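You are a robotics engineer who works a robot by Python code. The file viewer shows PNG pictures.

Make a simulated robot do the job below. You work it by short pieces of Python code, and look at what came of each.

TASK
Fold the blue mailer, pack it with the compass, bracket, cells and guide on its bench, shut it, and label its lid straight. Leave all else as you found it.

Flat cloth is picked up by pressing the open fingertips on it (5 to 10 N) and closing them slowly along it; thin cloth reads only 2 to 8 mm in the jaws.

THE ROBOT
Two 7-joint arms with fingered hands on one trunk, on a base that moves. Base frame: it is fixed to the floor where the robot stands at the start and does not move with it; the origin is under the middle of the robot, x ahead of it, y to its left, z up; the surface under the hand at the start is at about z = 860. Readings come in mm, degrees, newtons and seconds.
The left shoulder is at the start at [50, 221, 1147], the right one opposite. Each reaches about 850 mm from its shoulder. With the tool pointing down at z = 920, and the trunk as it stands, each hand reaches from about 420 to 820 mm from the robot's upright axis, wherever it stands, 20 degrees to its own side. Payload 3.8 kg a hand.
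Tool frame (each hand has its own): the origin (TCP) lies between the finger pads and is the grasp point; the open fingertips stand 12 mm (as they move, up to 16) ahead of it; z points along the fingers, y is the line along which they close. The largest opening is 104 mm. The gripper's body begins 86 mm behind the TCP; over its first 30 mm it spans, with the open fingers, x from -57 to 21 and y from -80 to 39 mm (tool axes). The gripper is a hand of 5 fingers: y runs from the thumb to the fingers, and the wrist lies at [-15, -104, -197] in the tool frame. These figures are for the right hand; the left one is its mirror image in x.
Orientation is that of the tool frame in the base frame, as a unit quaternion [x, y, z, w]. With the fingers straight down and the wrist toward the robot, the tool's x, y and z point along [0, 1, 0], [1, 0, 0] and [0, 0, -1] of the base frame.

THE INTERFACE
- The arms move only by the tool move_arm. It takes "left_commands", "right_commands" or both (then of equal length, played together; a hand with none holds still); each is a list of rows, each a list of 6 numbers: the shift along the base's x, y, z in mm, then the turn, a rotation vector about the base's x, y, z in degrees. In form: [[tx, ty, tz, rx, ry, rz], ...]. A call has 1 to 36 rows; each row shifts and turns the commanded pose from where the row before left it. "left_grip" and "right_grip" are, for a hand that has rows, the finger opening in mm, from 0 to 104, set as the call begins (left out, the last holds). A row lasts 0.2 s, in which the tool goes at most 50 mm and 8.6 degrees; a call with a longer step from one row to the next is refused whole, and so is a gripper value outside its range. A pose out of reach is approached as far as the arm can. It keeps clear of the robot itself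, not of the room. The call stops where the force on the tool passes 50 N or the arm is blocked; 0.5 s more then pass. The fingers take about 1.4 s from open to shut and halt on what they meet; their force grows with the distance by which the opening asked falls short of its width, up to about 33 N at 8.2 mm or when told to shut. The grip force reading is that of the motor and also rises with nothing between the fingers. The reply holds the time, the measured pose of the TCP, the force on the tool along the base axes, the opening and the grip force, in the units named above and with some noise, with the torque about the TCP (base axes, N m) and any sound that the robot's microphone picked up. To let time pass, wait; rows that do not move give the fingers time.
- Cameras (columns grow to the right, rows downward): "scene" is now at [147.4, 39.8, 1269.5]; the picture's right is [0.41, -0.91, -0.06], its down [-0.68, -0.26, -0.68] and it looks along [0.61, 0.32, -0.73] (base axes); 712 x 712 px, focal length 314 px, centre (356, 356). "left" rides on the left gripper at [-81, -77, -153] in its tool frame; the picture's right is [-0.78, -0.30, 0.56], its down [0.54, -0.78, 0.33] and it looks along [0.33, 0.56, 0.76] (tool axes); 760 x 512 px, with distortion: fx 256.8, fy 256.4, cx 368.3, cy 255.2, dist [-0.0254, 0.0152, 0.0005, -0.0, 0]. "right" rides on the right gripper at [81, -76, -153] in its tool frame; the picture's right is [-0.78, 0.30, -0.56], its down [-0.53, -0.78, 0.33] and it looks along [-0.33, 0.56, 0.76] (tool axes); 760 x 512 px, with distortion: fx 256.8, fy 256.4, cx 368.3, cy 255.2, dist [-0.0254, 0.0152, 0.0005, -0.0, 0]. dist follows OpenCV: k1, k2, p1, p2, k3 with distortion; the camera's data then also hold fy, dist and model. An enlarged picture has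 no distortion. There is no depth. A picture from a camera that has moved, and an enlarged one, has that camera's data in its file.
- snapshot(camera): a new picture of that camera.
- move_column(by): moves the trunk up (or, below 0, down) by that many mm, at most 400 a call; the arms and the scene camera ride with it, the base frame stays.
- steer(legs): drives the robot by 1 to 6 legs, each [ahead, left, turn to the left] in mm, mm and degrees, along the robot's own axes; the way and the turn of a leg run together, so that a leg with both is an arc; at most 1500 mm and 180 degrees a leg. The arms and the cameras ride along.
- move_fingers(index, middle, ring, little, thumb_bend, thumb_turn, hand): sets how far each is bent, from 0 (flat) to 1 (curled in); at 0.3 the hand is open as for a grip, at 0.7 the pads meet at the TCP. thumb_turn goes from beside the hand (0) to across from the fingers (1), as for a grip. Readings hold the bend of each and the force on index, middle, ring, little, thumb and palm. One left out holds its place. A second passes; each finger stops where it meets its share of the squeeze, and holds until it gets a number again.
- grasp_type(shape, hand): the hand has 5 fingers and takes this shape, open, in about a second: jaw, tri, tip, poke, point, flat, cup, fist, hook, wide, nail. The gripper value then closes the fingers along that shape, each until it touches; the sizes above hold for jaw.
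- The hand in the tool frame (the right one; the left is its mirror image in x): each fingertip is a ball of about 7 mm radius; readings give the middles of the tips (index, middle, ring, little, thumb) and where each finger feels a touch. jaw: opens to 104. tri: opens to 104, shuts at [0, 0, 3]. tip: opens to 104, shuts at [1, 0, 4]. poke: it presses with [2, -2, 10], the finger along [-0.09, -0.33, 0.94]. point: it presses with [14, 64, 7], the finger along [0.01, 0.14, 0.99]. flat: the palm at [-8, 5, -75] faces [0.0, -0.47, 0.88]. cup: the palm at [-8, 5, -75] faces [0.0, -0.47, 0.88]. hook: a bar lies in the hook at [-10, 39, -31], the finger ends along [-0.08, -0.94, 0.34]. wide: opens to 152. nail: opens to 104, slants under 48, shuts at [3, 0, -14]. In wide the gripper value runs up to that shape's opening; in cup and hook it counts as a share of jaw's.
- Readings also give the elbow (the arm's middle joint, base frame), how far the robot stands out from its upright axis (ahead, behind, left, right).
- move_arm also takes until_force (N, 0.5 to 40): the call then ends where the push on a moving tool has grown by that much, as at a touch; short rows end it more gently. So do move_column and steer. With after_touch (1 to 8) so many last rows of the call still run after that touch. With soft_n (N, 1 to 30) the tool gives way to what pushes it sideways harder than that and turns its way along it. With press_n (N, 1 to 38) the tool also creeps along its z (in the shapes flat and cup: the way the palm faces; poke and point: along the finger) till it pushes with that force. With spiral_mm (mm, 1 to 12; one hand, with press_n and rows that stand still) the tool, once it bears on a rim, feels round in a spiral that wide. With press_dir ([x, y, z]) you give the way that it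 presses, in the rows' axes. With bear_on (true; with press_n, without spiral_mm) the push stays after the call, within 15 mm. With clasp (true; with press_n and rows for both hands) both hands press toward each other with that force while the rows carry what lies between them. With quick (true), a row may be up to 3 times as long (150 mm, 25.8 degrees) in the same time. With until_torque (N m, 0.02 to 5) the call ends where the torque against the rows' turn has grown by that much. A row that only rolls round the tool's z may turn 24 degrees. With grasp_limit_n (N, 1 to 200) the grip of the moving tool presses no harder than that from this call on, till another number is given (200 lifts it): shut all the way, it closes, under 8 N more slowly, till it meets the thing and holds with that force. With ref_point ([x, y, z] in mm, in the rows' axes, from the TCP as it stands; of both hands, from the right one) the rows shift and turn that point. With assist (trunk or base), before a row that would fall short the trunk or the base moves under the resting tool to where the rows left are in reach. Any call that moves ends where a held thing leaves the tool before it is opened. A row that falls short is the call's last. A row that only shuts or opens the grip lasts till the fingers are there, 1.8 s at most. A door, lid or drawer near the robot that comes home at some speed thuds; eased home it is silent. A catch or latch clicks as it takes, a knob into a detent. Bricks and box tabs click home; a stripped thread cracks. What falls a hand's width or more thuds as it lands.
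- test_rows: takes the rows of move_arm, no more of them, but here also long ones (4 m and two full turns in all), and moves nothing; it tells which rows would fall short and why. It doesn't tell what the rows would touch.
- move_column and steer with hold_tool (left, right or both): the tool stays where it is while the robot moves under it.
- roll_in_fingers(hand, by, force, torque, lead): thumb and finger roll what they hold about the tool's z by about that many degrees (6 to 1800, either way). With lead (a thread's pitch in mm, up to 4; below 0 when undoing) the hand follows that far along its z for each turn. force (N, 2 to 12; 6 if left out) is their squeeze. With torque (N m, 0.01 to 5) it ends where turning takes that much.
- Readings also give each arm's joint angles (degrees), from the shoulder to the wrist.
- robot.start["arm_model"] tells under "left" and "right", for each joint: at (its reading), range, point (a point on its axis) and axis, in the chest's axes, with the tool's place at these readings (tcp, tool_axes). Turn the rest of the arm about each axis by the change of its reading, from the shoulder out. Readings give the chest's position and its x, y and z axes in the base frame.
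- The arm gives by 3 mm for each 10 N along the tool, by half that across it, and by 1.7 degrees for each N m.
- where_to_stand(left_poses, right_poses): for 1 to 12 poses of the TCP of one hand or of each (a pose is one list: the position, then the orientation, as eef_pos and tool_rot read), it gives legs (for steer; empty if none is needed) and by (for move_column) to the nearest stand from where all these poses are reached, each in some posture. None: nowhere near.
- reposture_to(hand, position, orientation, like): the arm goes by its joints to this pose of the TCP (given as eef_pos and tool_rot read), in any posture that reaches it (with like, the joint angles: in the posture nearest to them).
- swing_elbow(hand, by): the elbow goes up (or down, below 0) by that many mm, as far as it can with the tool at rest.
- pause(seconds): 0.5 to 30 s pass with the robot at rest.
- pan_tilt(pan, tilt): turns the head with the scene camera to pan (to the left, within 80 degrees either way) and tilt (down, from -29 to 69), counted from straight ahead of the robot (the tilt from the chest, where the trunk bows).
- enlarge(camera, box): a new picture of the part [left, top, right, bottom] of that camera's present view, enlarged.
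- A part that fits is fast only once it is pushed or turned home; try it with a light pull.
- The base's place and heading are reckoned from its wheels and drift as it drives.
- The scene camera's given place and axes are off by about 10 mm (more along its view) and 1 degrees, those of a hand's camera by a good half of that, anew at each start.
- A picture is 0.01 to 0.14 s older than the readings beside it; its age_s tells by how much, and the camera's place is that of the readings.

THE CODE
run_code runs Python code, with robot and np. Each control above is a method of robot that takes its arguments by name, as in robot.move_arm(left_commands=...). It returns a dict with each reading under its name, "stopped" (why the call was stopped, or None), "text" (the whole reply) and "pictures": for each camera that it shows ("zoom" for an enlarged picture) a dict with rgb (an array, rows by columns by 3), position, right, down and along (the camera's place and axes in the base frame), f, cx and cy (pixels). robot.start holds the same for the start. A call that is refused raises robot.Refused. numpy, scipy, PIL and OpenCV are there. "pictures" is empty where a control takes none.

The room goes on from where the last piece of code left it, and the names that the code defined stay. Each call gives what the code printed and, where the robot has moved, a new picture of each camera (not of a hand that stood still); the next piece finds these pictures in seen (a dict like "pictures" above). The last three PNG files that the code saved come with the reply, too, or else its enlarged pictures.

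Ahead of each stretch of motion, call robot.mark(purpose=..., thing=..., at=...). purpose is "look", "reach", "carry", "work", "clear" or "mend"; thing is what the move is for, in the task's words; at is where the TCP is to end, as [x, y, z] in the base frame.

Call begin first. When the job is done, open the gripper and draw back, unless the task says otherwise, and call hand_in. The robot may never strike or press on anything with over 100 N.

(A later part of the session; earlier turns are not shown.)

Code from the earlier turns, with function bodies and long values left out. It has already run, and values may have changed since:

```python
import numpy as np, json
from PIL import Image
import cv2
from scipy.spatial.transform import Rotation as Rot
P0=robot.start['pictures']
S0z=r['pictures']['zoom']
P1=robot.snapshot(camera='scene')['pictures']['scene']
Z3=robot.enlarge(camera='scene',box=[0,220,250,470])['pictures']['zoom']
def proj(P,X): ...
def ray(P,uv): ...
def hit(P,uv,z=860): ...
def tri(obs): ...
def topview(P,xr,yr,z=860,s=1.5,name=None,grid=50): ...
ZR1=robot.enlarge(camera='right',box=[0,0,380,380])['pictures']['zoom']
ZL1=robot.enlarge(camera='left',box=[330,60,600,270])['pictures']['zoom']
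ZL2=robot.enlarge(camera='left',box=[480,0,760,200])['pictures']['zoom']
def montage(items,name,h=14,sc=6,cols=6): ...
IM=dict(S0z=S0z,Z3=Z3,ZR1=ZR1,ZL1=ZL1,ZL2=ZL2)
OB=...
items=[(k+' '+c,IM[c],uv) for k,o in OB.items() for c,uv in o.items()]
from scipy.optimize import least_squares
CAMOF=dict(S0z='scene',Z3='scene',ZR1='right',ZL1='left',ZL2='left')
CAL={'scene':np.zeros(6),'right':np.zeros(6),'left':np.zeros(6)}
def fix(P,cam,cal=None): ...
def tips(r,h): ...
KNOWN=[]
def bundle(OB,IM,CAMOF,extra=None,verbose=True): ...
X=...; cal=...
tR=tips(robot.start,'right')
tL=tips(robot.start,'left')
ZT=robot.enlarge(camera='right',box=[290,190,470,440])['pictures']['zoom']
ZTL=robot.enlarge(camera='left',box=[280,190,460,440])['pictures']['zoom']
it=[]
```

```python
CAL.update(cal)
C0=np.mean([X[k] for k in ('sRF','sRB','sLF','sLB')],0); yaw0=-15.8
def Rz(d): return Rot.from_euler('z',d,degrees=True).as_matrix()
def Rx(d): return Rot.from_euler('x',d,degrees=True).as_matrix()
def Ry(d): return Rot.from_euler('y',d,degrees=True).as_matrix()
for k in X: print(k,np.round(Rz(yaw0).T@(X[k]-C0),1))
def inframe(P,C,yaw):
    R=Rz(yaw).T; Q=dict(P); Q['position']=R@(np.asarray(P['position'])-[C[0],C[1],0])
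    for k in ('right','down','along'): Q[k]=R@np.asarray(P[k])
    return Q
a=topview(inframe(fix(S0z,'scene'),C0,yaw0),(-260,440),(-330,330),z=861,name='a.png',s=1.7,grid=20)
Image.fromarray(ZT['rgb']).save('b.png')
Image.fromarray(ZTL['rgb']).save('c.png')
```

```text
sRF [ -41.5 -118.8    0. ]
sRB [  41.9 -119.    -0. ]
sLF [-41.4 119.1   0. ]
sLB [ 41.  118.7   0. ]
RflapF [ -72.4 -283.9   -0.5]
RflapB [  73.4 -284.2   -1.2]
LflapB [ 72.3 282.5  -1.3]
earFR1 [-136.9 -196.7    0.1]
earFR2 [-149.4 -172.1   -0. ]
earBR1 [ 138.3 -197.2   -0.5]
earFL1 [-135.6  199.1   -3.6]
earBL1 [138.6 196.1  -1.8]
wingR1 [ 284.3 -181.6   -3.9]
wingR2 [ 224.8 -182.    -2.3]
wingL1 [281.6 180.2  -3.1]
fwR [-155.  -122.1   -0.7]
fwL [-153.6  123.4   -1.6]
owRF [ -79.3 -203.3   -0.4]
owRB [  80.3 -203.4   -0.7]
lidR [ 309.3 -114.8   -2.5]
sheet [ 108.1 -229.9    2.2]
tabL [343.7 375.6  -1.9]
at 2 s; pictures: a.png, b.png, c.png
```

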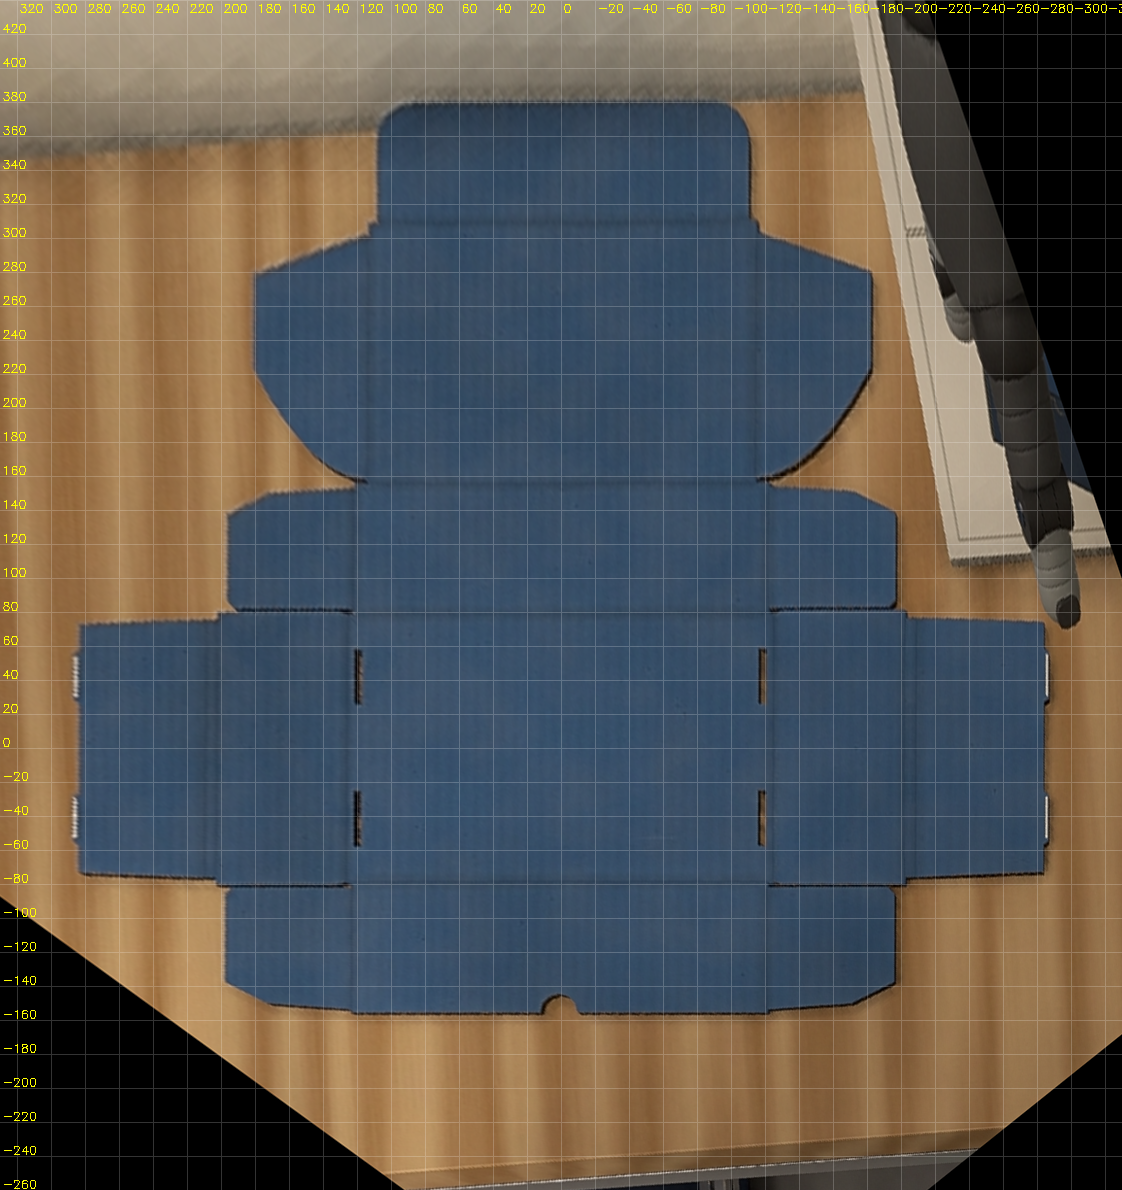

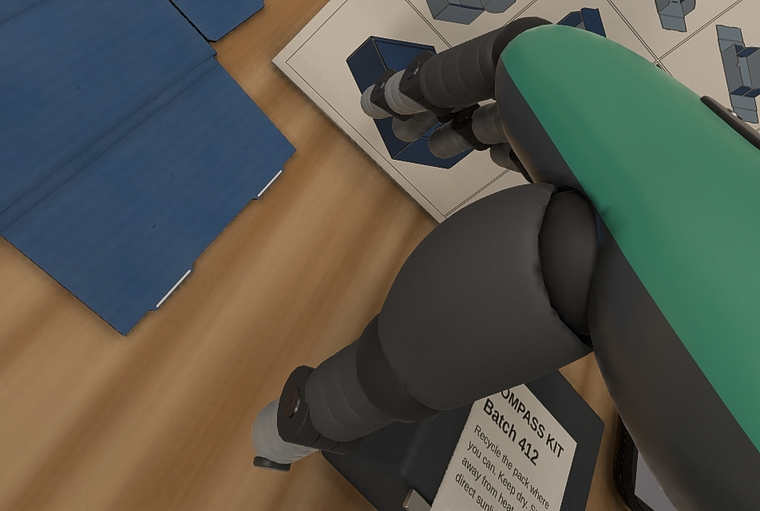

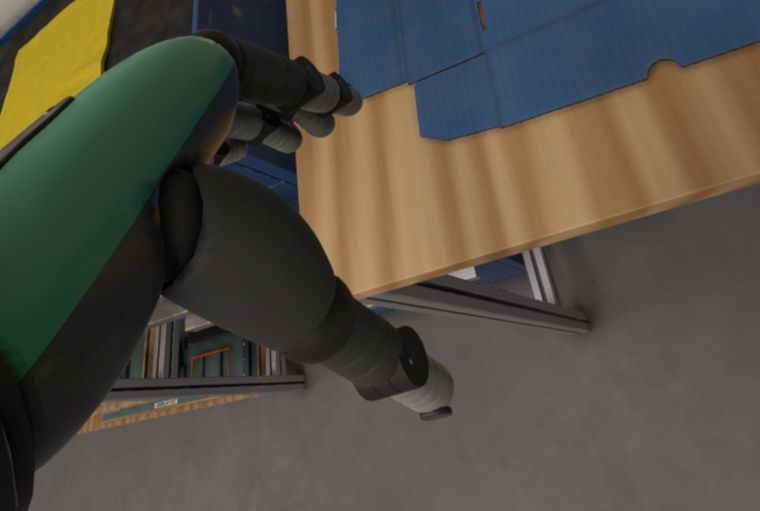

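```python
S0=fix(P0['scene'],'scene');L0=fix(P0['left'],'left');S1=fix(P1,'scene')
def B(p): return Rz(yaw0).T@(np.asarray(p)-[C0[0],C0[1],0])
print('cab back right',tri([(S0,(331,161)),(L0,(285,117))]))
for nm,P,uv,z in [('foot L front',S0,(278,462),20),('foot L front',L0,(472,348),20),('foot L front',S1,(73,620),20),('foot R front',S1,(402,543),20),('tab FL',S0,(173,299),859),('tab FL',L0,(357,336),859),('tab FR',S1,(519,425),859),
   ('base front L',L0,(632,420),150),('base front L',S0,(297,587),150),('base front R',S1,(400,590),150),('base mid',S1,(330,600),250),('cab FR top',S0,(204,228),950),('cab FL top',S0,(80,172),950),('cab bottom FR',S0,(275,420),0)]:
    p=hit(P,uv,z); print(nm,np.round(p),np.round(B(p)))
print(tri([(S0,(297,587)),(L0,(632,420))]))
a=topview(S0,(-200,1200),(-600,1200),z=20,name='a.png',s=0.5,grid=100)
a=topview(L0,(-200,1200),(-600,1200),z=20,name='b.png',s=0.5,grid=100)
Zn=robot.enlarge(camera='right',box=[290,360,380,440])['pictures']['zoom']
Image.fromarray(np.clip(Zn['rgb']*1.6,0,255).astype(np.uint8)).save('c.png')
```

```text
cab back right (array([1117.52,  572.18,  953.84]), [5.298095885730835, 5.298095885731516])
foot L front [491. 605.  20.] [-244.  293.   20.]
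foot L front [495. 601.  20.] [-239.  289.   20.]
foot L front [499. 604.  20.] [-237.  293.   20.]
foot R front [ 281. -389.   20.] [-176. -722.   20.]
tab FL [484. 652. 859.] [-264.  336.  859.]
tab FL [470. 601. 859.] [-264.  283.  859.]
tab FR [ 256. -411.  859.] [-194. -750.  859.]
base front L [150. 281. 150.] [-485. -112.  150.]
base front L [158. 282. 150.] [-477. -109.  150.]
base front R [ 164. -287.  150.] [-317. -655.  150.]
base mid [219. -87. 250.] [-318. -448.  250.]
cab FR top [639. 656. 950.] [-116.  381.  950.]
cab FL top [ 814. 1353.  950.] [-137. 1100.  950.]
cab bottom FR [663. 742.   0.] [-116.  471.    0.]
(array([155.33, 280.5 , 165.1 ]), [3.483009483925208, 3.483009483925121])
at 2 s; pictures: a.png, b.png, c.png
```

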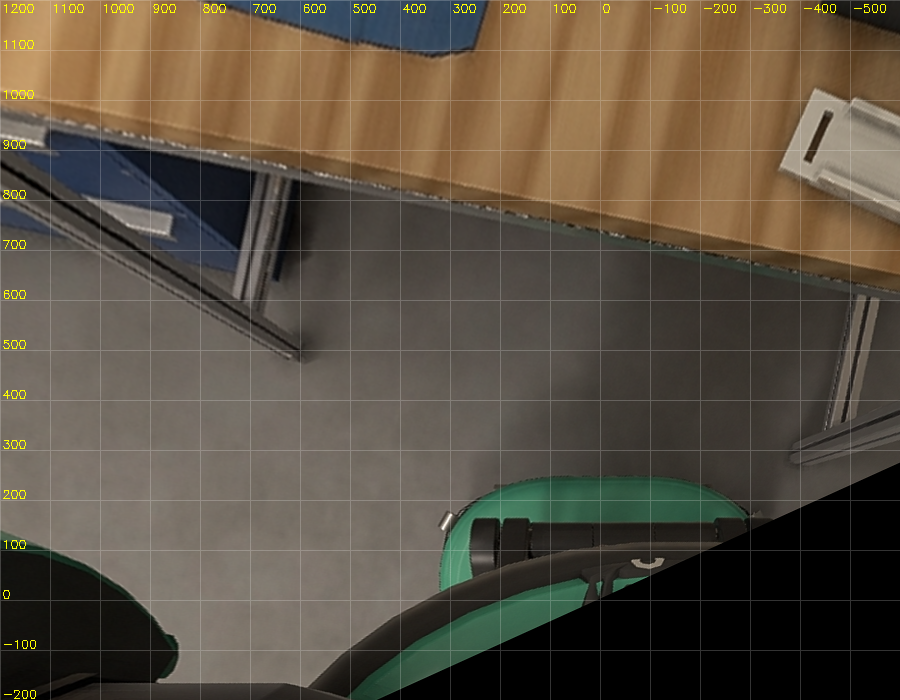

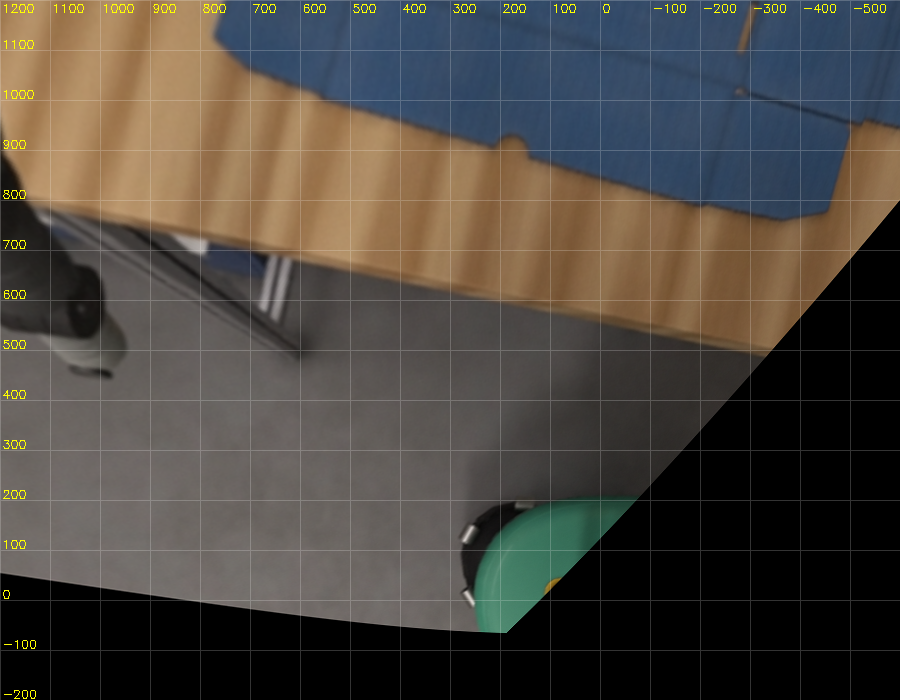

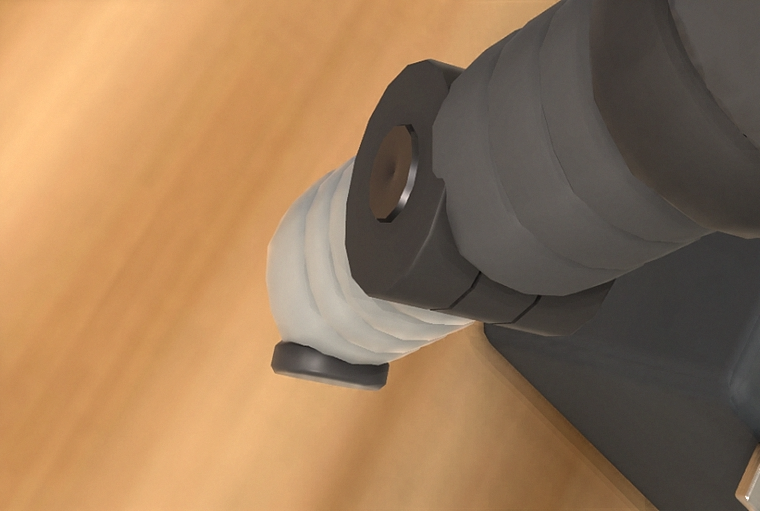

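```python
AM=robot.start['arm_model']
R0=np.array([[0,1,0],[1,0,0],[0,0,-1.]]).T
def fk(h,q):
    m=AM[h]; R=np.eye(3); t=np.zeros(3); pts=[]
    for i in range(7):
        ax=np.array(m['axis'][i]); p=np.array(m['point'][i])
        pts.append(R@p+t)
        Ri=Rot.from_rotvec(ax/np.linalg.norm(ax)*np.radians(q[i]-m['at'][i])).as_matrix()
        t=R@(p-Ri@p)+t; R=R@Ri
    return R@np.array(m['tcp'])+t, R@np.array(m['tool_axes']).T, np.array(pts)
def chest(r): return np.array(r['chest position']),np.array(r['chest axes']).T
cp,cR=chest(robot.start)
for h in ('left','right'):
    p,R,pts=fk(h,robot.start[h+'_joint angles']); print(h,cp+cR@p,robot.start[h+'_eef_pos'],cp+cR@pts[3],robot.start[h+'_elbow'])
    print(np.linalg.norm(pts[3]-pts[1]),np.linalg.norm(pts[5]-pts[3]),R.T@(pts[5]-p))
def ik(h,pos,R,ch,q0=None,n=1,w=0.02):
    cp,cR=ch; pl=cR.T@(np.asarray(pos)-cp); Rl=cR.T@R
    lo,hi=np.array(AM[h]['range']).T; out=[]
    rng=np.random.default_rng(0)
    for k in range(n):
        qs=np.clip(q0,lo+1,hi-1) if (q0 is not None and k==0) else rng.uniform(lo*0.8+hi*0.2,lo*0.2+hi*0.8)
        def f(q):
            p,Rr,_=fk(h,q)
            return np.concatenate([p-pl,200*Rot.from_matrix(Rr@Rl.T).as_rotvec(),w*(q-(qs if (q0 is not None and k==0) else (lo+hi)/2))/((hi-lo)/200)])
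        s=least_squares(f,qs,bounds=(lo+0.5,hi-0.5))
        out.append((round(float(np.linalg.norm(s.fun[:6])),1),np.round(s.x),np.round(cp+cR@fk(h,s.x)[2][3])))
    return out
BOX=dict(C=np.array([C0[0],C0[1],859.3]),yaw=yaw0)
def W(a,b,h): return BOX['C']+Rz(BOX['yaw'])@np.array([a,b,h],float)
def Bx(p): return Rz(BOX['yaw']).T@(np.asarray(p,float)-BOX['C'])
def OR(yaw=0,pitch=0,roll=0):
    # pitch>0: fingers point forward (away from the wrist side); roll about the hand's forward axis
    return Rz(BOX['yaw']+yaw)@Ry(-pitch)@Rx(roll)@R0
def pose(p,R): return [float(v) for v in p]+[float(v) for v in Rot.from_matrix(R).as_quat()]
Lp=[pose(W(281,128,-5),OR(10)),pose(W(-50,128,185),OR(0)),pose(W(60,128,210),OR(0)),pose(W(-17,60,12),OR(-90)),pose(W(0,260,-5),OR(-90)),pose(W(0,60,160),OR(-90))]
Rp=[pose(W(-55,-50,12),OR(0)),pose(W(-132,-70,-5),OR(0)),pose(W(0,-260,-5),OR(90)),pose(W(0,-60,160),OR(90)),pose(W(-17,-60,12),OR(90))]
r=robot.where_to_stand(left_poses=Lp,right_poses=Rp); print(r['text'])
r=robot.where_to_stand(left_poses=Lp[:3],right_poses=Rp[:1]); print(r['text'])
r=robot.where_to_stand(left_poses=Lp[3:],right_poses=Rp[1:]); print(r['text'])
```

```text
left [ 404.17  438.84 1082.  ] [404.2, 437.3, 1081.4] [  76.19  493.97 1040.86] [76.1, 493.9, 1041.1]
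293.5393857065874 329.31246774180175 [  14.98 -104.45 -197.2 ]
right [ 537.57  -22.55 1006.89] [536.6, -21.6, 1006.4] [ 320.28 -328.2  1098.66] [318.6, -325.9, 1094.8]
293.49667800505006 329.3407684802595 [ -14.96 -104.44 -197.2 ]
legs: [[150.0, 225.0, 0.0], [0.0, 0.0, -15.0]]
by: -100.0
legs: [[225.0, 225.0, 0.0], [0.0, 0.0, -15.0]]
by: -100.0
legs: [[225.0, 225.0, 0.0]]
by: 0.0
at 2 s; pictures: scene
```

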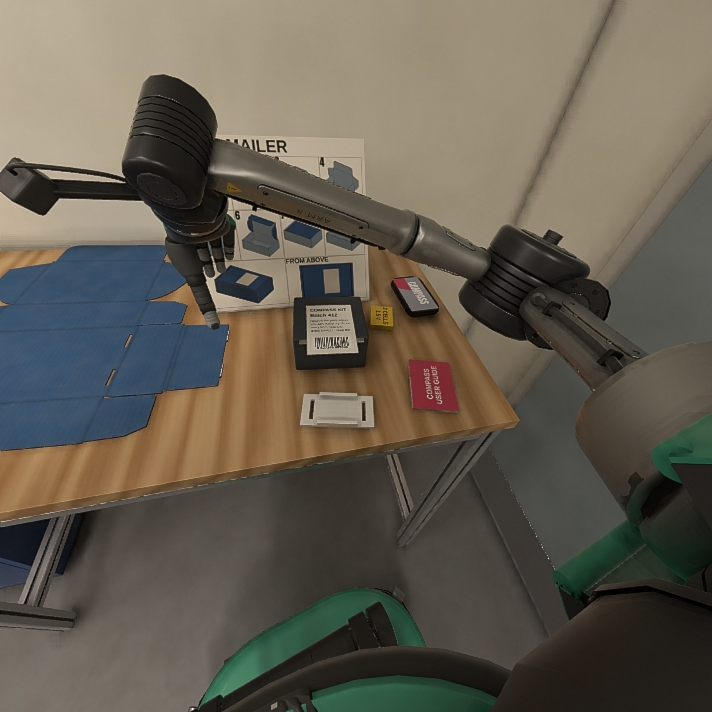

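```python
def chest_at(D,boff=0,dz=0,dyaw=0):
    Rb=Rz(BOX['yaw']+dyaw); o=W(-D,boff,0); o[2]=0
    return o+Rb@np.array([12.1,0,1152.3+dz]), Rb@Ry(8.1)
def margin(h,q):
    lo,hi=np.array(AM[h]['range']).T; return np.minimum(q-lo,hi-q).min()
def ikc(h,pos,R,ch,q0):
    # most comfortable solution in the branch of q0
    cp,cR=ch; pl=cR.T@(np.asarray(pos)-cp); Rl=cR.T@R
    lo,hi=np.array(AM[h]['range']).T
    def f(q):
        p,Rr,_=fk(h,q); u=(q-(lo+hi)/2)/((hi-lo)/2)
        return np.concatenate([p-pl,200*Rot.from_matrix(Rr@Rl.T).as_rotvec(),2*u**3])
    s=least_squares(f,np.clip(q0,lo+1,hi-1),bounds=(lo+0.5,hi-0.5))
    return round(float(np.linalg.norm(s.fun[:6])),1),np.round(s.x),round(margin(h,s.x))
qL=np.array(robot.start['left_joint angles']);qR=np.array(robot.start['right_joint angles'])
def pr(p): return np.array(p[:3]),Rot.from_quat(p[3:]).as_matrix()
for D,dz in ((490,0),(490,80),(460,120)):
    ch=chest_at(D,0,dz); print('D',D,dz)
    for p in Lp: print(' L',np.round(Bx(p[:3])),*ikc('left',*pr(p),ch,qL))
    for p in Rp: print(' R',np.round(Bx(p[:3])),*ikc('right',*pr(p),ch,qR),'|',*ikc('right',*pr(p),ch,qL*[1,1,-1,1,-1,1,-1]))
```

```text
D 490 0
 L [281. 128.  -5.] 4.6 [ 87.  -3. -68.  12.  47. -49.  32.] 10
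 L [-50. 128. 185.] 0.0 [115.  57. -88. 132.  72. -86.  75.] 12
 L [ 60. 128. 210.] 0.0 [112.  46. -87. 107.  71. -82.  61.] 33
 L [-17.  60.  12.] 0.0 [ 69.  43. -66.  99.  94. -68. -43.] 45
 L [ -0. 260.  -5.] 0.0 [ 61.  61. -56.  89. 108. -76. -72.] 39
 L [  0.  60. 160.] 0.0 [ 90.  42. -68.  95. 108. -77. -37.] 38
 R [-55. -50.  12.] 0.0 [ 103.   38. -109.  127. -135.   78.  -81.] 17 | 0.0 [ 87.  41. -94. 127.  39. -85.  90.] 17
 R [-132.  -70.   -5.] 0.1 [ 102.   42. -115.  142. -143.   84.  -72.] 2 | 0.0 [   0.    6.  -34.  142.  -20. -100.   25.] 2
 R [   0. -260.   -5.] 132.5 [ 126.   61. -146.  120. -128.   20. -171.] 1 | 0.0 [ 61.  61. -56.  89. 108. -76. -72.] 39
 R [ -0. -60. 160.] 103.8 [ 144.   41. -132.  124.  -90.   26. -171.] 1 | 0.0 [ 90.  41. -68.  95. 108. -77. -37.] 38
 R [-17. -60.  12.] 67.3 [ 133.   30. -146.  118. -102.    6. -171.] 1 | 0.0 [ 69.  43. -66.  99.  94. -68. -43.] 45
D 490 80
 L [281. 128.  -5.] 18.2 [ 79.  -3. -72.  11.  45. -40.  36.] 9
 L [-50. 128. 185.] 0.0 [100.  58. -89. 135.  56. -83.  78.] 9
 L [ 60. 128. 210.] 0.0 [100.  48. -86. 110.  60. -78.  65.] 34
 L [-17.  60.  12.] 0.0 [ 59.  40. -64.  94.  88. -64. -49.] 50
 L [ -0. 260.  -5.] 0.0 [ 51.  55. -52.  82. 102. -73. -78.] 42
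 L [  0.  60. 160.] 0.0 [ 79.  42. -68.  97. 101. -72. -41.] 43
 R [-55. -50.  12.] 0.0 [  91.   36. -112.  121. -148.   75.  -79.] 16 | 0.0 [ 61.  39. -82. 121.  20. -84.  81.] 23
 R [-132.  -70.   -5.] 0.0 [  89.   40. -119.  134. -158.   81.  -70.] 6 | 0.0 [ -3.  17. -36. 134. -16. -85.  38.] 10
 R [   0. -260.   -5.] 80.7 [  99.   44. -146.   63. -163.  -60. -132.] 1 | 0.0 [ 51.  55. -52.  82. 102. -73. -78.] 42
 R [ -0. -60. 160.] 85.1 [ 143.   31. -146.  121.  -96.    8. -171.] 1 | 0.0 [ 79.  42. -68.  97. 101. -72. -41.] 43
 R [-17. -60.  12.] 55.0 [ 120.   28. -146.  109. -109.    3. -171.] 1 | 0.0 [ 59.  40. -64.  94.  88. -64. -49.] 50
D 460 120
 L [281. 128.  -5.] 5.8 [ 75.  -3. -69.  11.  41. -39.  38.] 9
 L [-50. 128. 185.] 0.0 [ 90.  61. -88. 141.  47. -84.  82.] 3
 L [ 60. 128. 210.] 0.0 [ 94.  51. -85. 118.  54. -78.  69.] 26
 L [-17.  60.  12.] 0.0 [ 51.  41. -63.  97.  83. -61. -49.] 47
 L [ -0. 260.  -5.] 0.0 [ 40.  56. -47.  85.  99. -70. -80.] 45
 L [  0.  60. 160.] 0.0 [ 72.  45. -67. 104.  96. -68. -39.] 40
 R [-55. -50.  12.] 0.0 [  87.   35. -117.  122. -155.   75.  -73.] 9 | 0.0 [ 11.  20. -42. 122. -10. -84.  46.] 22
 R [-132.  -70.   -5.] 0.1 [  89.   34. -129.  132. -163.   81.  -60.] 1 | 0.0 [ -9.  22. -39. 132. -20. -78.  45.] 12
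 R [   0. -260.   -5.] 74.5 [  98.   49. -146.   75. -163.  -47. -140.] 1 | 0.0 [ 41.  56. -47.  85.  99. -69. -80.] 46
 R [ -0. -60. 160.] 69.3 [ 138.   32. -146.  122. -100.    8. -171.] 1 | 0.0 [ 72.  45. -67. 104.  96. -68. -39.] 40
 R [-17. -60.  12.] 41.9 [ 114.   28. -146.  108. -113.    2. -171.] 1 | 0.0 [ 51.  41. -63.  97.  83. -61. -49.] 47
at 2 s; pictures: none, as the robot has not moved
```

```python
def show(r,hands=('left','right'),extra=()):
    print('t',r['clock'],'stopped',r['stopped'], r.get('sound',''))
    for h in hands:
        R=Rot.from_quat(r[h+'_tool_rot']).as_matrix()
        e=Rot.from_matrix(Rz(-BOX['yaw'])@R@R0.T).as_euler('ZYX',degrees=True)
        print(h,'box',np.round(Bx(r[h+'_eef_pos']),1),'ypr',np.round(e*[1,-1,1],1),'F',np.round(Rz(-BOX['yaw'])@np.array(r[h+'_ft_force']),1),'gap',r[h+'_finger_gap'],'ff',r[h+'_finger forces'],'q',np.round(r[h+'_joint angles']).astype(int).tolist())
    known=('clock','left_','right_','trunk travel','robot x','stands out','chest','head pan')
    for l in r['text'].split('\n'):
        if not l.startswith(known) or l.startswith(tuple(extra)) and extra: print('  |',l)
tg=W(-465,-50,0)[:2]-np.array([0.8,0.1]); th=-15.6
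leg=(Rz(-th/2+0.2)@np.array([tg[0],tg[1],0]))[:2]/np.sinc(th/2/180)
print(tg,leg)
robot.mark(purpose='reach',thing='blue mailer',at=[float(v) for v in W(70,-70,205)])
r=robot.move_column(by=60); show(r,extra=('chest','trunk'))
r=robot.steer(legs=[[float(leg[0]),float(leg[1]),th]]); show(r,extra=('chest','robot x','stands'))
r=robot.pan_tilt(pan=5,tilt=46); LAST=r
```

```text
[185.14 335.71] [137.04 359.32]
t 2.9 stopped None 
left box [-283.4  107.5  280.5] ypr [15.7 -0.2 -0.1] F [ 0.2  0.1 -0.3] gap 103.7 ff [0.1, 0.1, 0.0, 0.0, 0.0, 0.0] q [16, 62, 32, 117, 68, -103, 10]
right box [ -29.4 -299.1  206.5] ypr [15.8 -0.2 -0.2] F [-0.3  1.3  0. ] gap 103.6 ff [0.0, 0.0, 0.0, 0.0, 0.0, 0.1] q [94, 29, -81, 100, -124, 86, -110]
  | trunk travel left (down, up): [-285.0, 171.0]
  | chest position: [-6.4, 0.8, 1214.7]
  | chest axes: [[0.9969, 0.0, -0.0782], [0.0, 1.0, -0.0002], [0.0782, 0.0002, 0.9969]]
t 5.5 stopped None 
left box [-68.2 389.7 284.2] ypr [ 0.9 -0.   0. ] F [-0.7 -0.4 -0.2] gap 103.7 ff [0.0, 0.0, 0.1, 0.1, 0.0, 0.0] q [16, 62, 32, 117, 68, -103, 10]
right box [ 72.7 -68.  208.4] ypr [ 0.9 -0.1  0.1] F [ 0.4 -0.6  1.4] gap 103.6 ff [0.0, 0.0, 0.0, 0.0, 0.0, 0.1] q [94, 29, -81, 100, -124, 86, -110]
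  | robot x, y, heading: [190.7, 331.7, -14.6]
  | stands out: [612.0, 380.0, 552.0, 403.0]
  | chest position: [179.2, 331.4, 1214.6]
  | chest axes: [[0.964, -0.2542, -0.0774], [0.2551, 0.9669, 0.0017], [0.0744, -0.0214, 0.997]]
at 7 s; pictures: scene, right, left
```

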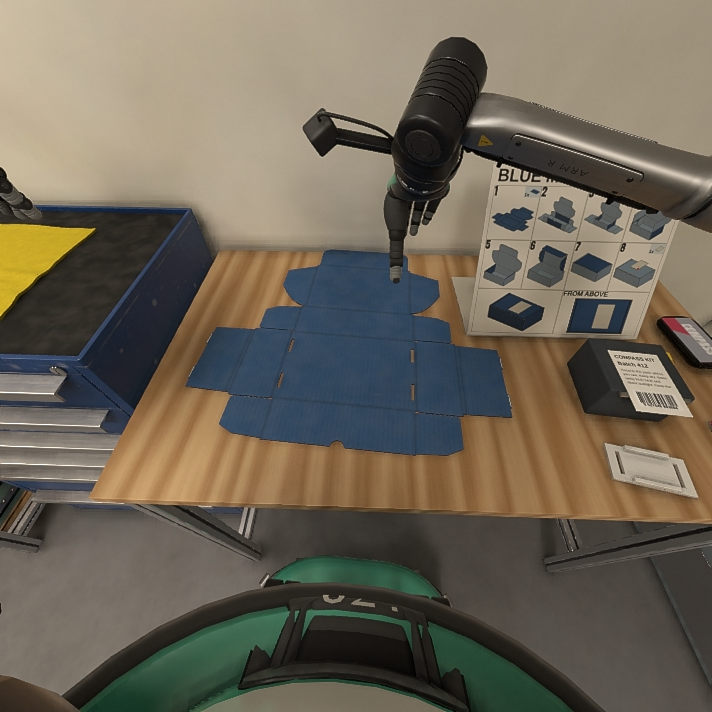

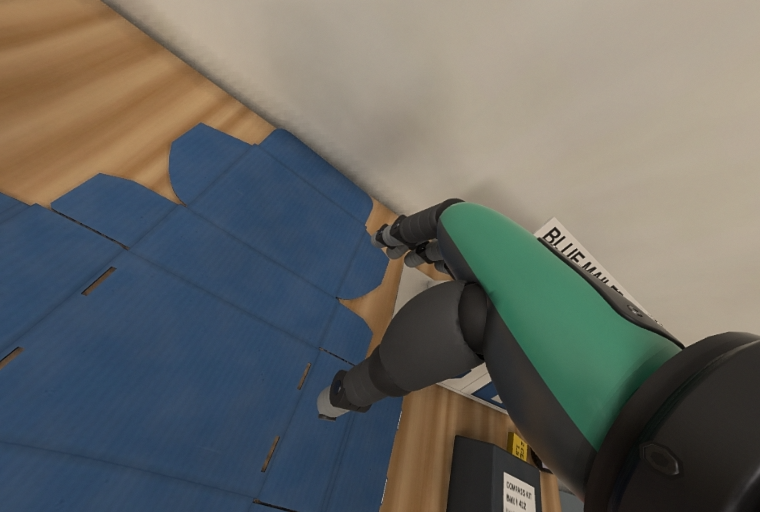

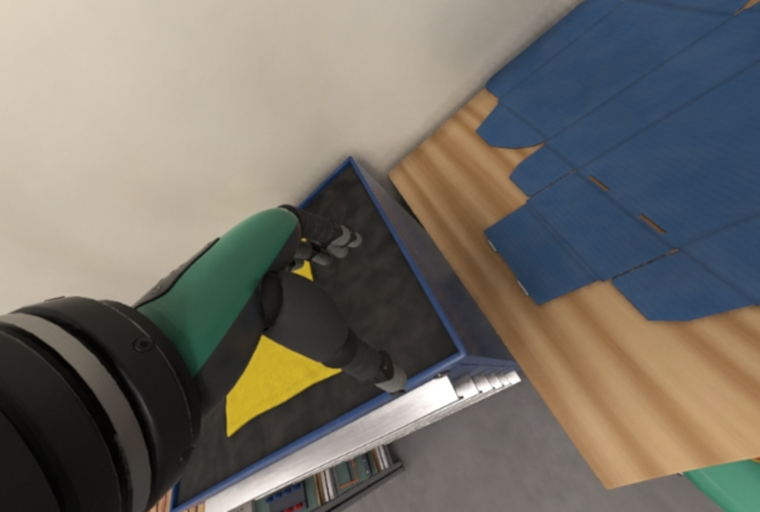

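```python
def zoom(cam,box,name=None,gain=1.0):
    Z=robot.enlarge(camera=cam,box=[int(v) for v in box])['pictures']['zoom']; Z['cam']=cam
    if name: Image.fromarray(np.clip(Z['rgb']*gain,0,255).astype(np.uint8)).save(name)
    return Z
ZS=zoom('scene',[465,160,685,345])
ZSa=zoom('scene',[480,180,590,290]);ZSb=zoom('scene',[570,180,680,290])
def warp(P,quad,wh):
    M=cv2.getPerspectiveTransform(np.float32(quad),np.float32([[0,0],[wh[0],0],[wh[0],wh[1]],[0,wh[1]]]))
    return cv2.warpPerspective(P['rgb'],M,wh,flags=cv2.INTER_CUBIC)
Image.fromarray(np.hstack([ZSa['rgb'],ZSb['rgb']])).save('a.png')
S2=zoom('scene',[180,170,520,510],'b.png')
R2=zoom('right',[0,100,400,512]); L2=zoom('left',[460,0,760,340])
Image.fromarray(np.vstack([R2['rgb'],L2['rgb']])).save('c.png')
```

```text
at 7 s; pictures: a.png, b.png, c.png
```

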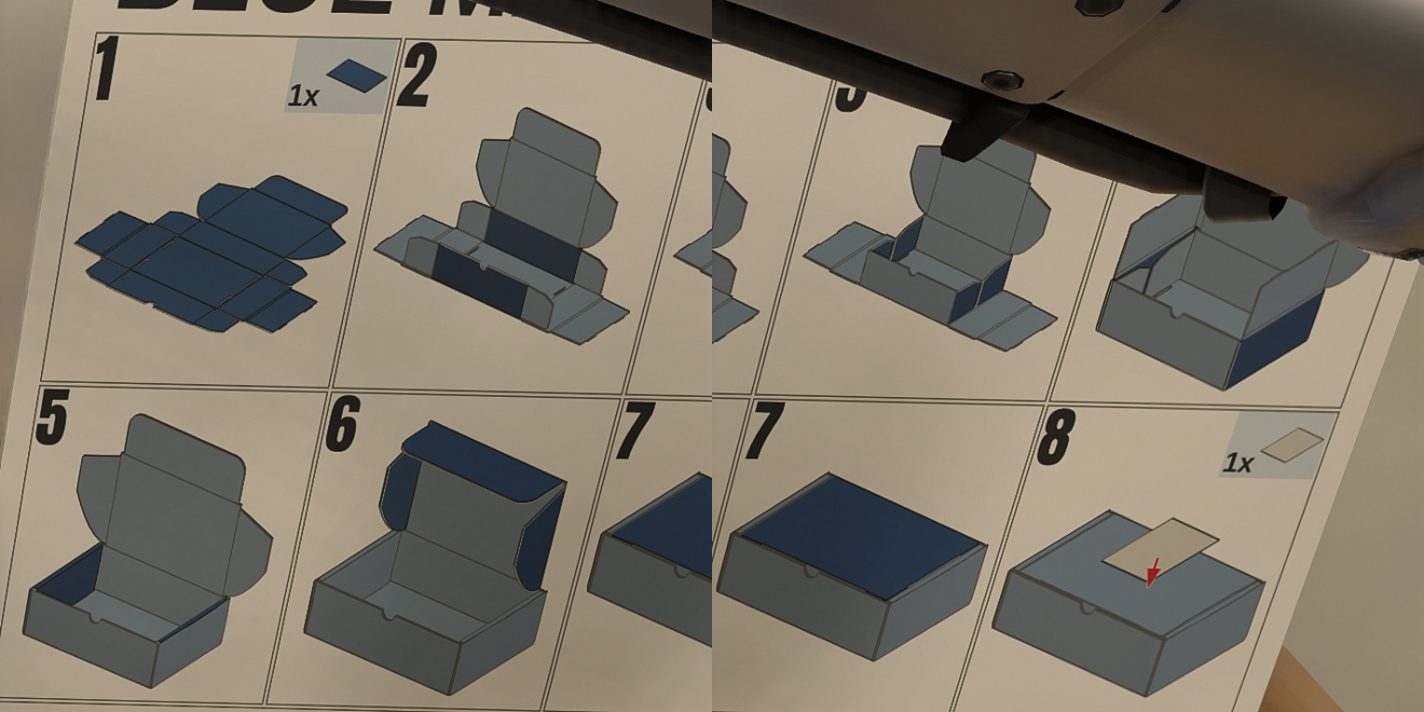

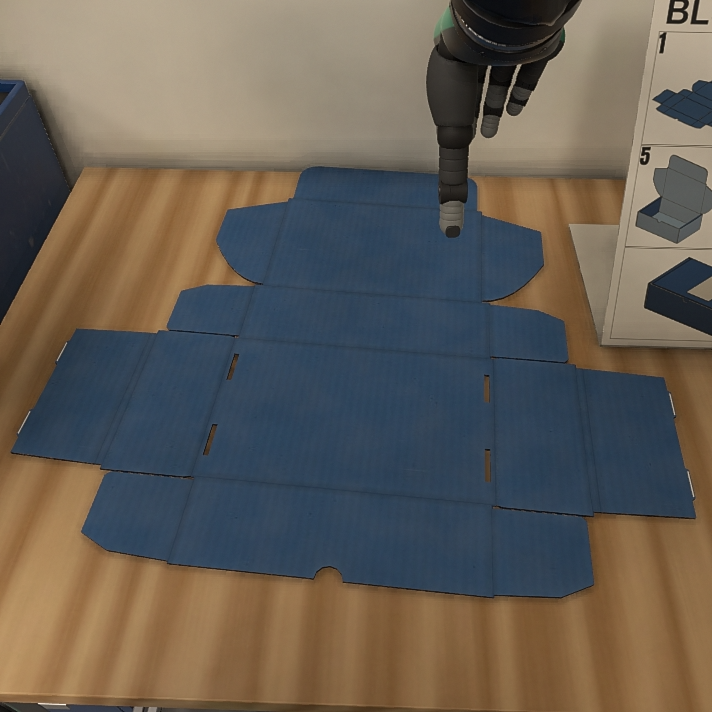

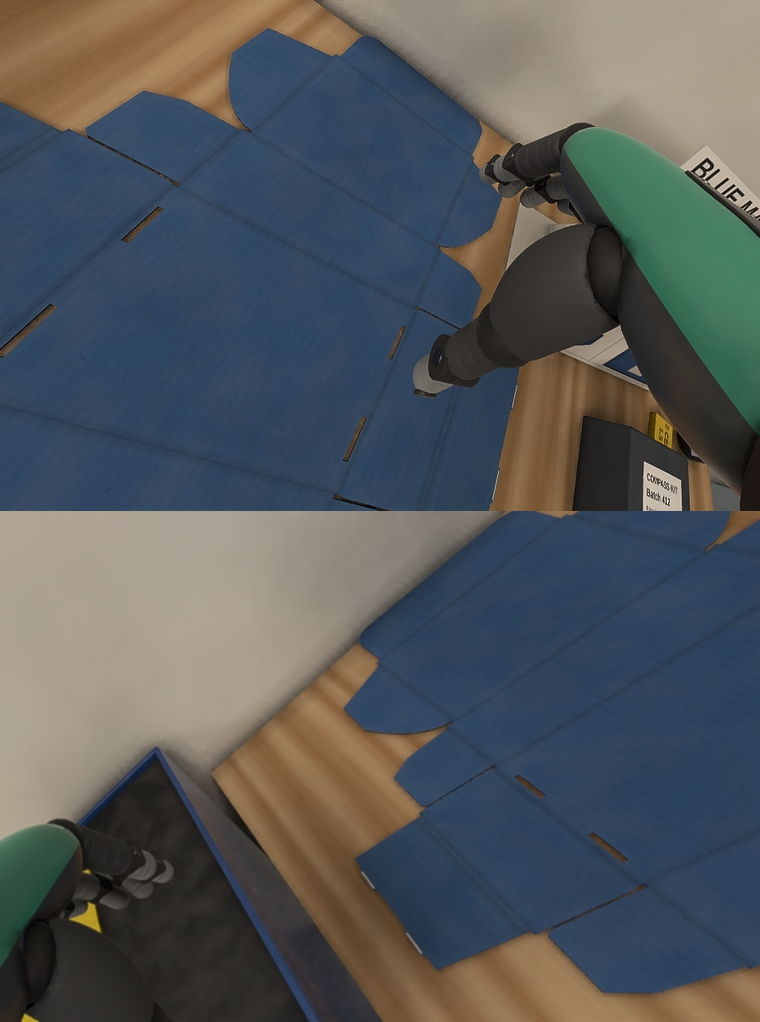

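```python
IM.update(S2=S2,R2=R2,L2=L2); CAMOF.update(S2='scene',R2='right',L2='left')
new={'S2':dict(sLF=(211,439),sLB=(233,366),sRF=(488,465),sRB=(487,389),RflapF=(695,517),RflapB=(665,377),LflapB=(77,329),LflapF=(11,452),earFR1=(594,584),earFR2=(562,597),earBR1=(564,320),earFL1=(81,531),earBL1=(181,291),wingR1=(541,232),wingR2=(543,264),wingL1=(227,210),wingL2=(217,240),fwR=(493,596),fwL=(167,563),owRF=(594,515),owRB=(576,365),lidR=(482,212),lidL=(289,199),sheet=(604,342),tabL=(84,168)),
'R2':dict(sLF=(25,331),sLB=(143,224),sRF=(355,439),sRB=(398,342),earBL1=(144,91),wingL1=(268,28),wingL2=(233,54),lidL=(334,55),lidR=(473,157)),
'L2':dict(sLF=(608,336),sLB=(530,274),LflapB=(356,347),LflapF=(440,457),earFL1=(603,480),earBL1=(394,265),wingL1=(344,197),wingL2=(366,220),tabL=(211,263),lidL=(377,150))}
for c,d in new.items():
    for k,uv in d.items(): OB.setdefault(k,{})[c]=uv
STAND=dict(S0z=0,Z3=0,ZR1=0,ZL1=0,ZL2=0,S2=1,R2=1,L2=1)
def bundle2():
    keys=list(OB); cams=['scene','right','left']
    X0=[tri([(fix(IM[c],CAMOF[c]),uv) for c,uv in OB[k].items()])[0] for k in keys]
    def un(p): return {c:p[6*i:6*i+6] for i,c in enumerate(cams)},p[18:21],dict(zip(keys,p[21:].reshape(-1,3)))
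    def mv(X,d,c):
        if STAND[c]==1: return X
        return Rz(d[2])@(X-C0)+C0+[d[0],d[1],0]
    def f(p):
        cal,d,X=un(p); res=[]
        F={c:fix(IM[c],CAMOF[c],cal) for c in IM}
        for k in keys:
            for c,uv in OB[k].items(): res+=list((proj(F[c],mv(X[k],d,c))-uv)/0.8)
            if k not in('sheet','tabL','sRF'): res.append((X[k][2]-X['sRF'][2])/0.7)
        res+=list(cal['scene']/[6,6,10,.7,.7,.7]); res+=list(cal['right']/[3.5,3.5,6,.45,.45,.45]); res+=list(cal['left']/[3.5,3.5,6,.45,.45,.45])
        res+=list(d/[8,8,.7])
        return np.array(res)
    s=least_squares(f,np.concatenate([CAL[c] for c in cams]+[np.zeros(3)]+X0),loss='soft_l1')
    cal,d,X=un(s.x); print(s.cost,cal,d)
    C=np.mean([X[k] for k in ('sRF','sRB','sLF','sLB')],0)
    v=X['LflapB']+X['LflapF']-X['RflapB']-X['RflapF']+X['fwL']-X['fwR']; yaw=np.degrees(np.arctan2(-v[0],v[1]))
    print(C,yaw)
    for k in keys: print(k,np.round(Rz(-yaw)@(X[k]-C),1),[round(float(np.linalg.norm(proj(fix(IM[c],CAMOF[c],cal),mv(X[k],d,c))-uv)),1) for c,uv in OB[k].items()])
    return cal,X,C,yaw
cal,X,Cn,yawn=bundle2()
```

```text
57.24169279064387 {'scene': array([ 4.08, -0.71, -8.31, -0.6 ,  0.48, -0.68]), 'right': array([ 4.9 , -0.18, 12.26,  0.67, -0.21,  0.48]), 'left': array([ -1.45,   1.71, -10.93,   0.25,  -0.9 ,   0.38])} [-1.44  1.65 -0.36]
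[652.58 256.92 863.21] -15.567837360554085
sRF [ -42.2 -119.9   -0.2] [0.9, 0.7, 0.5, 0.5, 0.6, 0.3, 0.3]
sRB [  41.7 -119.9    0.3] [0.6, 0.0, 0.3, 0.1, 0.3, 0.9, 0.7]
sLF [-42.  119.9   0. ] [0.7, 0.2, 0.7, 0.7, 0.4]
sLB [ 42.6 119.9  -0.1] [1.3, 0.9, 0.2, 0.6, 0.7]
RflapF [ -73.2 -285.8   -0.5] [0.4, 0.5, 0.3, 0.7]
RflapB [  72.7 -286.     0.1] [1.2, 0.5, 0.1, 1.2]
LflapB [ 73.3 285.5  -0.2] [0.6, 0.7, 0.4, 0.5]
earFR1 [-138.3 -198.4   -0.2] [0.2, 0.4, 0.4, 0.4, 0.7]
earFR2 [-151.  -173.8   -0.4] [1.0, 0.5, 0.3, 0.4, 0.7]
earBR1 [ 138.8 -198.2    0.3] [1.3, 0.5, 0.2, 0.4, 0.5]
earFL1 [-138.4  198.5   -0.6] [1.2, 0.4, 0.0, 0.3]
earBL1 [140.  198.2  -0.4] [0.2, 0.2, 1.1, 0.5, 0.8]
wingR1 [ 281.  -183.3   -0.1] [0.1, 0.3, 0.2]
wingR2 [ 224.9 -182.6   -0.5] [0.3, 1.0, 1.3, 0.3]
wingL1 [283.2 183.   -0.6] [0.6, 0.7, 1.7, 0.7, 0.5]
fwR [-156.4 -123.6   -0.8] [1.3, 0.7, 1.9, 1.7, 1.0]
fwL [-156.2  123.5   -0.3] [0.8, 0.4, 1.2]
owRF [ -80.3 -204.9   -0.4] [0.3, 0.2, 0.2, 0.4, 0.4]
owRB [  80.2 -204.6   -0.1] [0.6, 0.5, 0.3, 0.3]
lidR [ 311.1 -115.    -0.5] [0.1, 1.9, 0.3, 1.0, 1.2]
sheet [ 108.4 -231.3    2.8] [1.4, 0.9, 0.6, 2.9]
tabL [354.9 388.6  -5.3] [0.5, 3.4, 1.1, 0.7]
LflapF [-74.  284.3   0.2] [1.0, 1.0]
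wingL2 [226.7 182.6  -1.1] [0.6, 0.6, 1.8]
lidL [312.3 115.6  -0.3] [0.9, 0.4, 1.6]
at 7 s; pictures: none, as the robot has not moved
```

```python
CAL.update(cal); BOX.update(C=np.array([Cn[0],Cn[1],861.0]),yaw=yawn)
ch=chest(LAST); qR=np.array(LAST['right_joint angles']); qL=np.array(LAST['left_joint angles'])
tp=W(-28,-40,120)
for q0 in ([70,35,-80,110,30,-90,60],[30,30,-50,115,0,-95,45],[0,20,-30,115,-20,-95,30]):
    e,q,el=ik('right',tp,OR(0),ch,np.array(q0,float),w=0.05)[0]; print(e,q,Bx(el))
    for s in np.linspace(0,1,7):
        p,R,pts=fk('right',qR+(q-qR)*s); print('   ',np.round(Bx(ch[0]+ch[1]@p)),np.round(Bx(ch[0]+ch[1]@pts[5])))
for y,pt in ((0,0),(10,0),(15,15),(15,25)):
    print(y,pt,ikc('left',W(281,128,-5),OR(y,pt),ch,qL))
```

```text
0.0 [ 72.  27. -75. 118.  37. -98.  80.] [-176.4  -375.02  253.  ]
    [ 67. -67. 205.] [-37. -83. 402.]
    [-24.  89. 236.] [-51. -76. 384.]
    [-59. 153. 352.] [-66. -70. 367.]
    [  3. 131. 418.] [-82. -65. 352.]
    [ 76.  77. 360.] [-99. -61. 339.]
    [ 67.  22. 228.] [-116.  -58.  327.]
    [-30. -38. 120.] [-134.  -56.  318.]
0.0 [  45.   13.  -51.  118.   11. -109.   56.] [-231.37 -315.59  142.  ]
    [ 67. -67. 205.] [-37. -83. 402.]
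    [-31. 111. 243.] [-56. -65. 379.]
    [-73. 170. 383.] [-76. -53. 361.]
    [ -5. 120. 468.] [-95. -45. 347.]
    [ 84.  43. 405.] [-111.  -43.  336.]
    [ 81.  -6. 251.] [-125.  -46.  328.]
    [-29. -35. 125.] [-136.  -53.  320.]
0.0 [  30.   -1.  -39.  118.   -9. -110.   36.] [-287.36 -245.03   97.  ]
    [ 67. -67. 205.] [-37. -83. 402.]
    [-39. 126. 244.] [-63. -53. 376.]
    [-95. 186. 396.] [-88. -34. 358.]
    [-29. 121. 497.] [-109.  -25.  348.]
    [ 72.  23. 436.] [-123.  -27.  340.]
    [ 82. -31. 264.] [-131.  -37.  331.]
    [-30. -42. 119.] [-134.  -56.  316.]
0 0 (11.1, array([ 77.,   2., -63.,  11.,  54., -39.,  11.]), 9)
10 0 (11.1, array([ 77.,   1., -66.,  11.,  46., -41.,  28.]), 9)
15 15 (0.0, array([ 68.,  11., -65.,  38.,  15., -44.,  60.]), 34)
15 25 (0.0, array([ 61.,  14., -62.,  47.,  -5., -43.,  73.]), 37)
at 7 s; pictures: none, as the robot has not moved
```

```python
from scipy.interpolate import PchipInterpolator
from scipy.spatial.transform import Slerp
CMD={}
def meas(r,h): return np.array(r[h+'_eef_pos'],float),Rot.from_quat(r[h+'_tool_rot']).as_matrix()
def sync(r=None,hands=('left','right')):
    r=r or LAST
    for h in hands: CMD[h]=meas(r,h)
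def path(start,wps,v=38,w=7.5,n=None,ease=True,linear=False):
    P=np.array([start[0]]+[p for p,_ in wps],float); Rs=Rot.from_matrix([start[1]]+[R for _,R in wps])
    seg=[max(np.linalg.norm(P[i+1]-P[i])/v,np.degrees((Rs[i+1]*Rs[i].inv()).magnitude())/w,1e-3) for i in range(len(P)-1)]
    t=np.concatenate([[0],np.cumsum(seg)])
    f=(lambda s:np.stack([np.interp(s,t,P[:,k]) for k in range(3)],-1)) if (linear or len(P)==2) else PchipInterpolator(t,P)
    sl=Slerp(t,Rs)
    N=n or max(1,int(np.ceil(t[-1]*(1.1 if ease else 1)-1e-6)))
    while True:
        wt=np.ones(N)
        if ease and N>=4: wt[0]=0.6; wt[-1]=0.5
        s=np.clip(np.concatenate([[0],np.cumsum(wt)])/wt.sum()*t[-1],0,t[-1])
        pp=f(s); rr=sl(s)
        rows=np.hstack([np.diff(pp,axis=0),np.degrees((rr[1:]*rr[:-1].inv()).as_rotvec())])
        if np.linalg.norm(rows[:,:3],axis=1).max()<=49.5 and np.linalg.norm(rows[:,3:],axis=1).max()<=8.5: return rows
        N+=1
def plan(left=None,right=None,hold=0,**k):
    d={h:w for h,w in (('left',left),('right',right)) if w is not None}
    rows={h:path(CMD[h],w,**k) for h,w in d.items()}
    N=max(len(x) for x in rows.values())
    if len(rows)==2:
        k=dict(k);k['n']=N; rows={h:path(CMD[h],w,**k) for h,w in d.items()}
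        N=max(len(x) for x in rows.values())
    return {h+'_commands':np.vstack([x,np.zeros((N-len(x)+hold,6))]).round(3).tolist() for h,x in rows.items()}
def test(left=None,right=None,**k):
    t=robot.test_rows(**plan(left,right,**k))['text']; print(t); return t
def go(left=None,right=None,lg=None,rg=None,opt=None,quiet=False,**k):
    global LAST
    a=plan(left,right,**k); opt=dict(opt or {})
    if lg is not None: a['left_grip']=lg
    if rg is not None: a['right_grip']=rg
    r=robot.move_arm(**a,**opt); LAST=r
    for h,w in (('left',left),('right',right)):
        if w is not None:
            CMD[h]=(np.array(w[-1][0],float),w[-1][1])
            if r['stopped'] or 'press_n' in opt or 'soft_n' in opt: sync(r,(h,))
    if not quiet: show(r)
    return r
def mark(purpose,thing,at): robot.mark(purpose=purpose,thing=thing,at=[round(float(v),1) for v in at])
def tipsB(h,r=None): return np.array([Bx(p) for p in tips(r or LAST,h)])
tp=W(-28,-40,90)
mark('reach','blue mailer (hold its floor down)',tp)
e,q,el=ik('right',tp,OR(0),ch,np.array([60,35,-70,115,20,-92,65.]),w=0.05)[0]
pp=pose(tp,OR(0))
LAST=robot.reposture_to(hand='right',position=pp[:3],orientation=pp[3:],like=[float(v) for v in q]); show(LAST)
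mark('reach','blue mailer (back wall and lid)',W(250,135,70))
LAST=robot.grasp_type(shape='nail',hand='left'); sync()
print(LAST['left_fingertips'],LAST['left_bend'])
test(left=[(W(250,135,70),OR(10,10))],right=[(W(-28,-40,28),OR(0))])
```

```text
t 11.6 stopped None 
left box [-71.6 390.5 280.3] ypr [ 0.8  0.  -0.2] F [ 0.4 -0.1 -0.5] gap 103.7 ff [0.0, 0.1, 0.0, 0.0, 0.0, 0.0] q [16, 62, 32, 117, 68, -104, 10]
right box [-28.7 -39.   89.3] ypr [ 0.2 -0.2  0.3] F [-0.2  0.4 -0.3] gap 104.0 ff [0.0, 0.0, 0.0, 0.0, 0.0, 0.0] q [60, 25, -69, 117, 26, -100, 74]
[[-0.1, 57.5, 2.0], [8.8, -2.8, -43.2], [25.4, -7.1, -51.7], [37.1, -8.6, -54.6], [0.0, -59.3, 2.0]] [0.31, 0.9, 0.93, 0.92, 0.3, 0.97]
every row is in reach
left fingertips at the last pose, as now bent (base frame): [[987.0, 315.0, 939.0], [920.0, 331.0, 973.0], [916.0, 347.0, 981.0], [916.0, 359.0, 984.0], [872.0, 326.0, 919.0]]
right fingertips at the last pose, as now bent (base frame): [[672.0, 215.0, 887.0], [669.0, 198.0, 886.0], [665.0, 181.0, 890.0], [658.0, 168.0, 909.0], [558.0, 241.0, 887.0]]
at 12 s; pictures: scene, right, left
```

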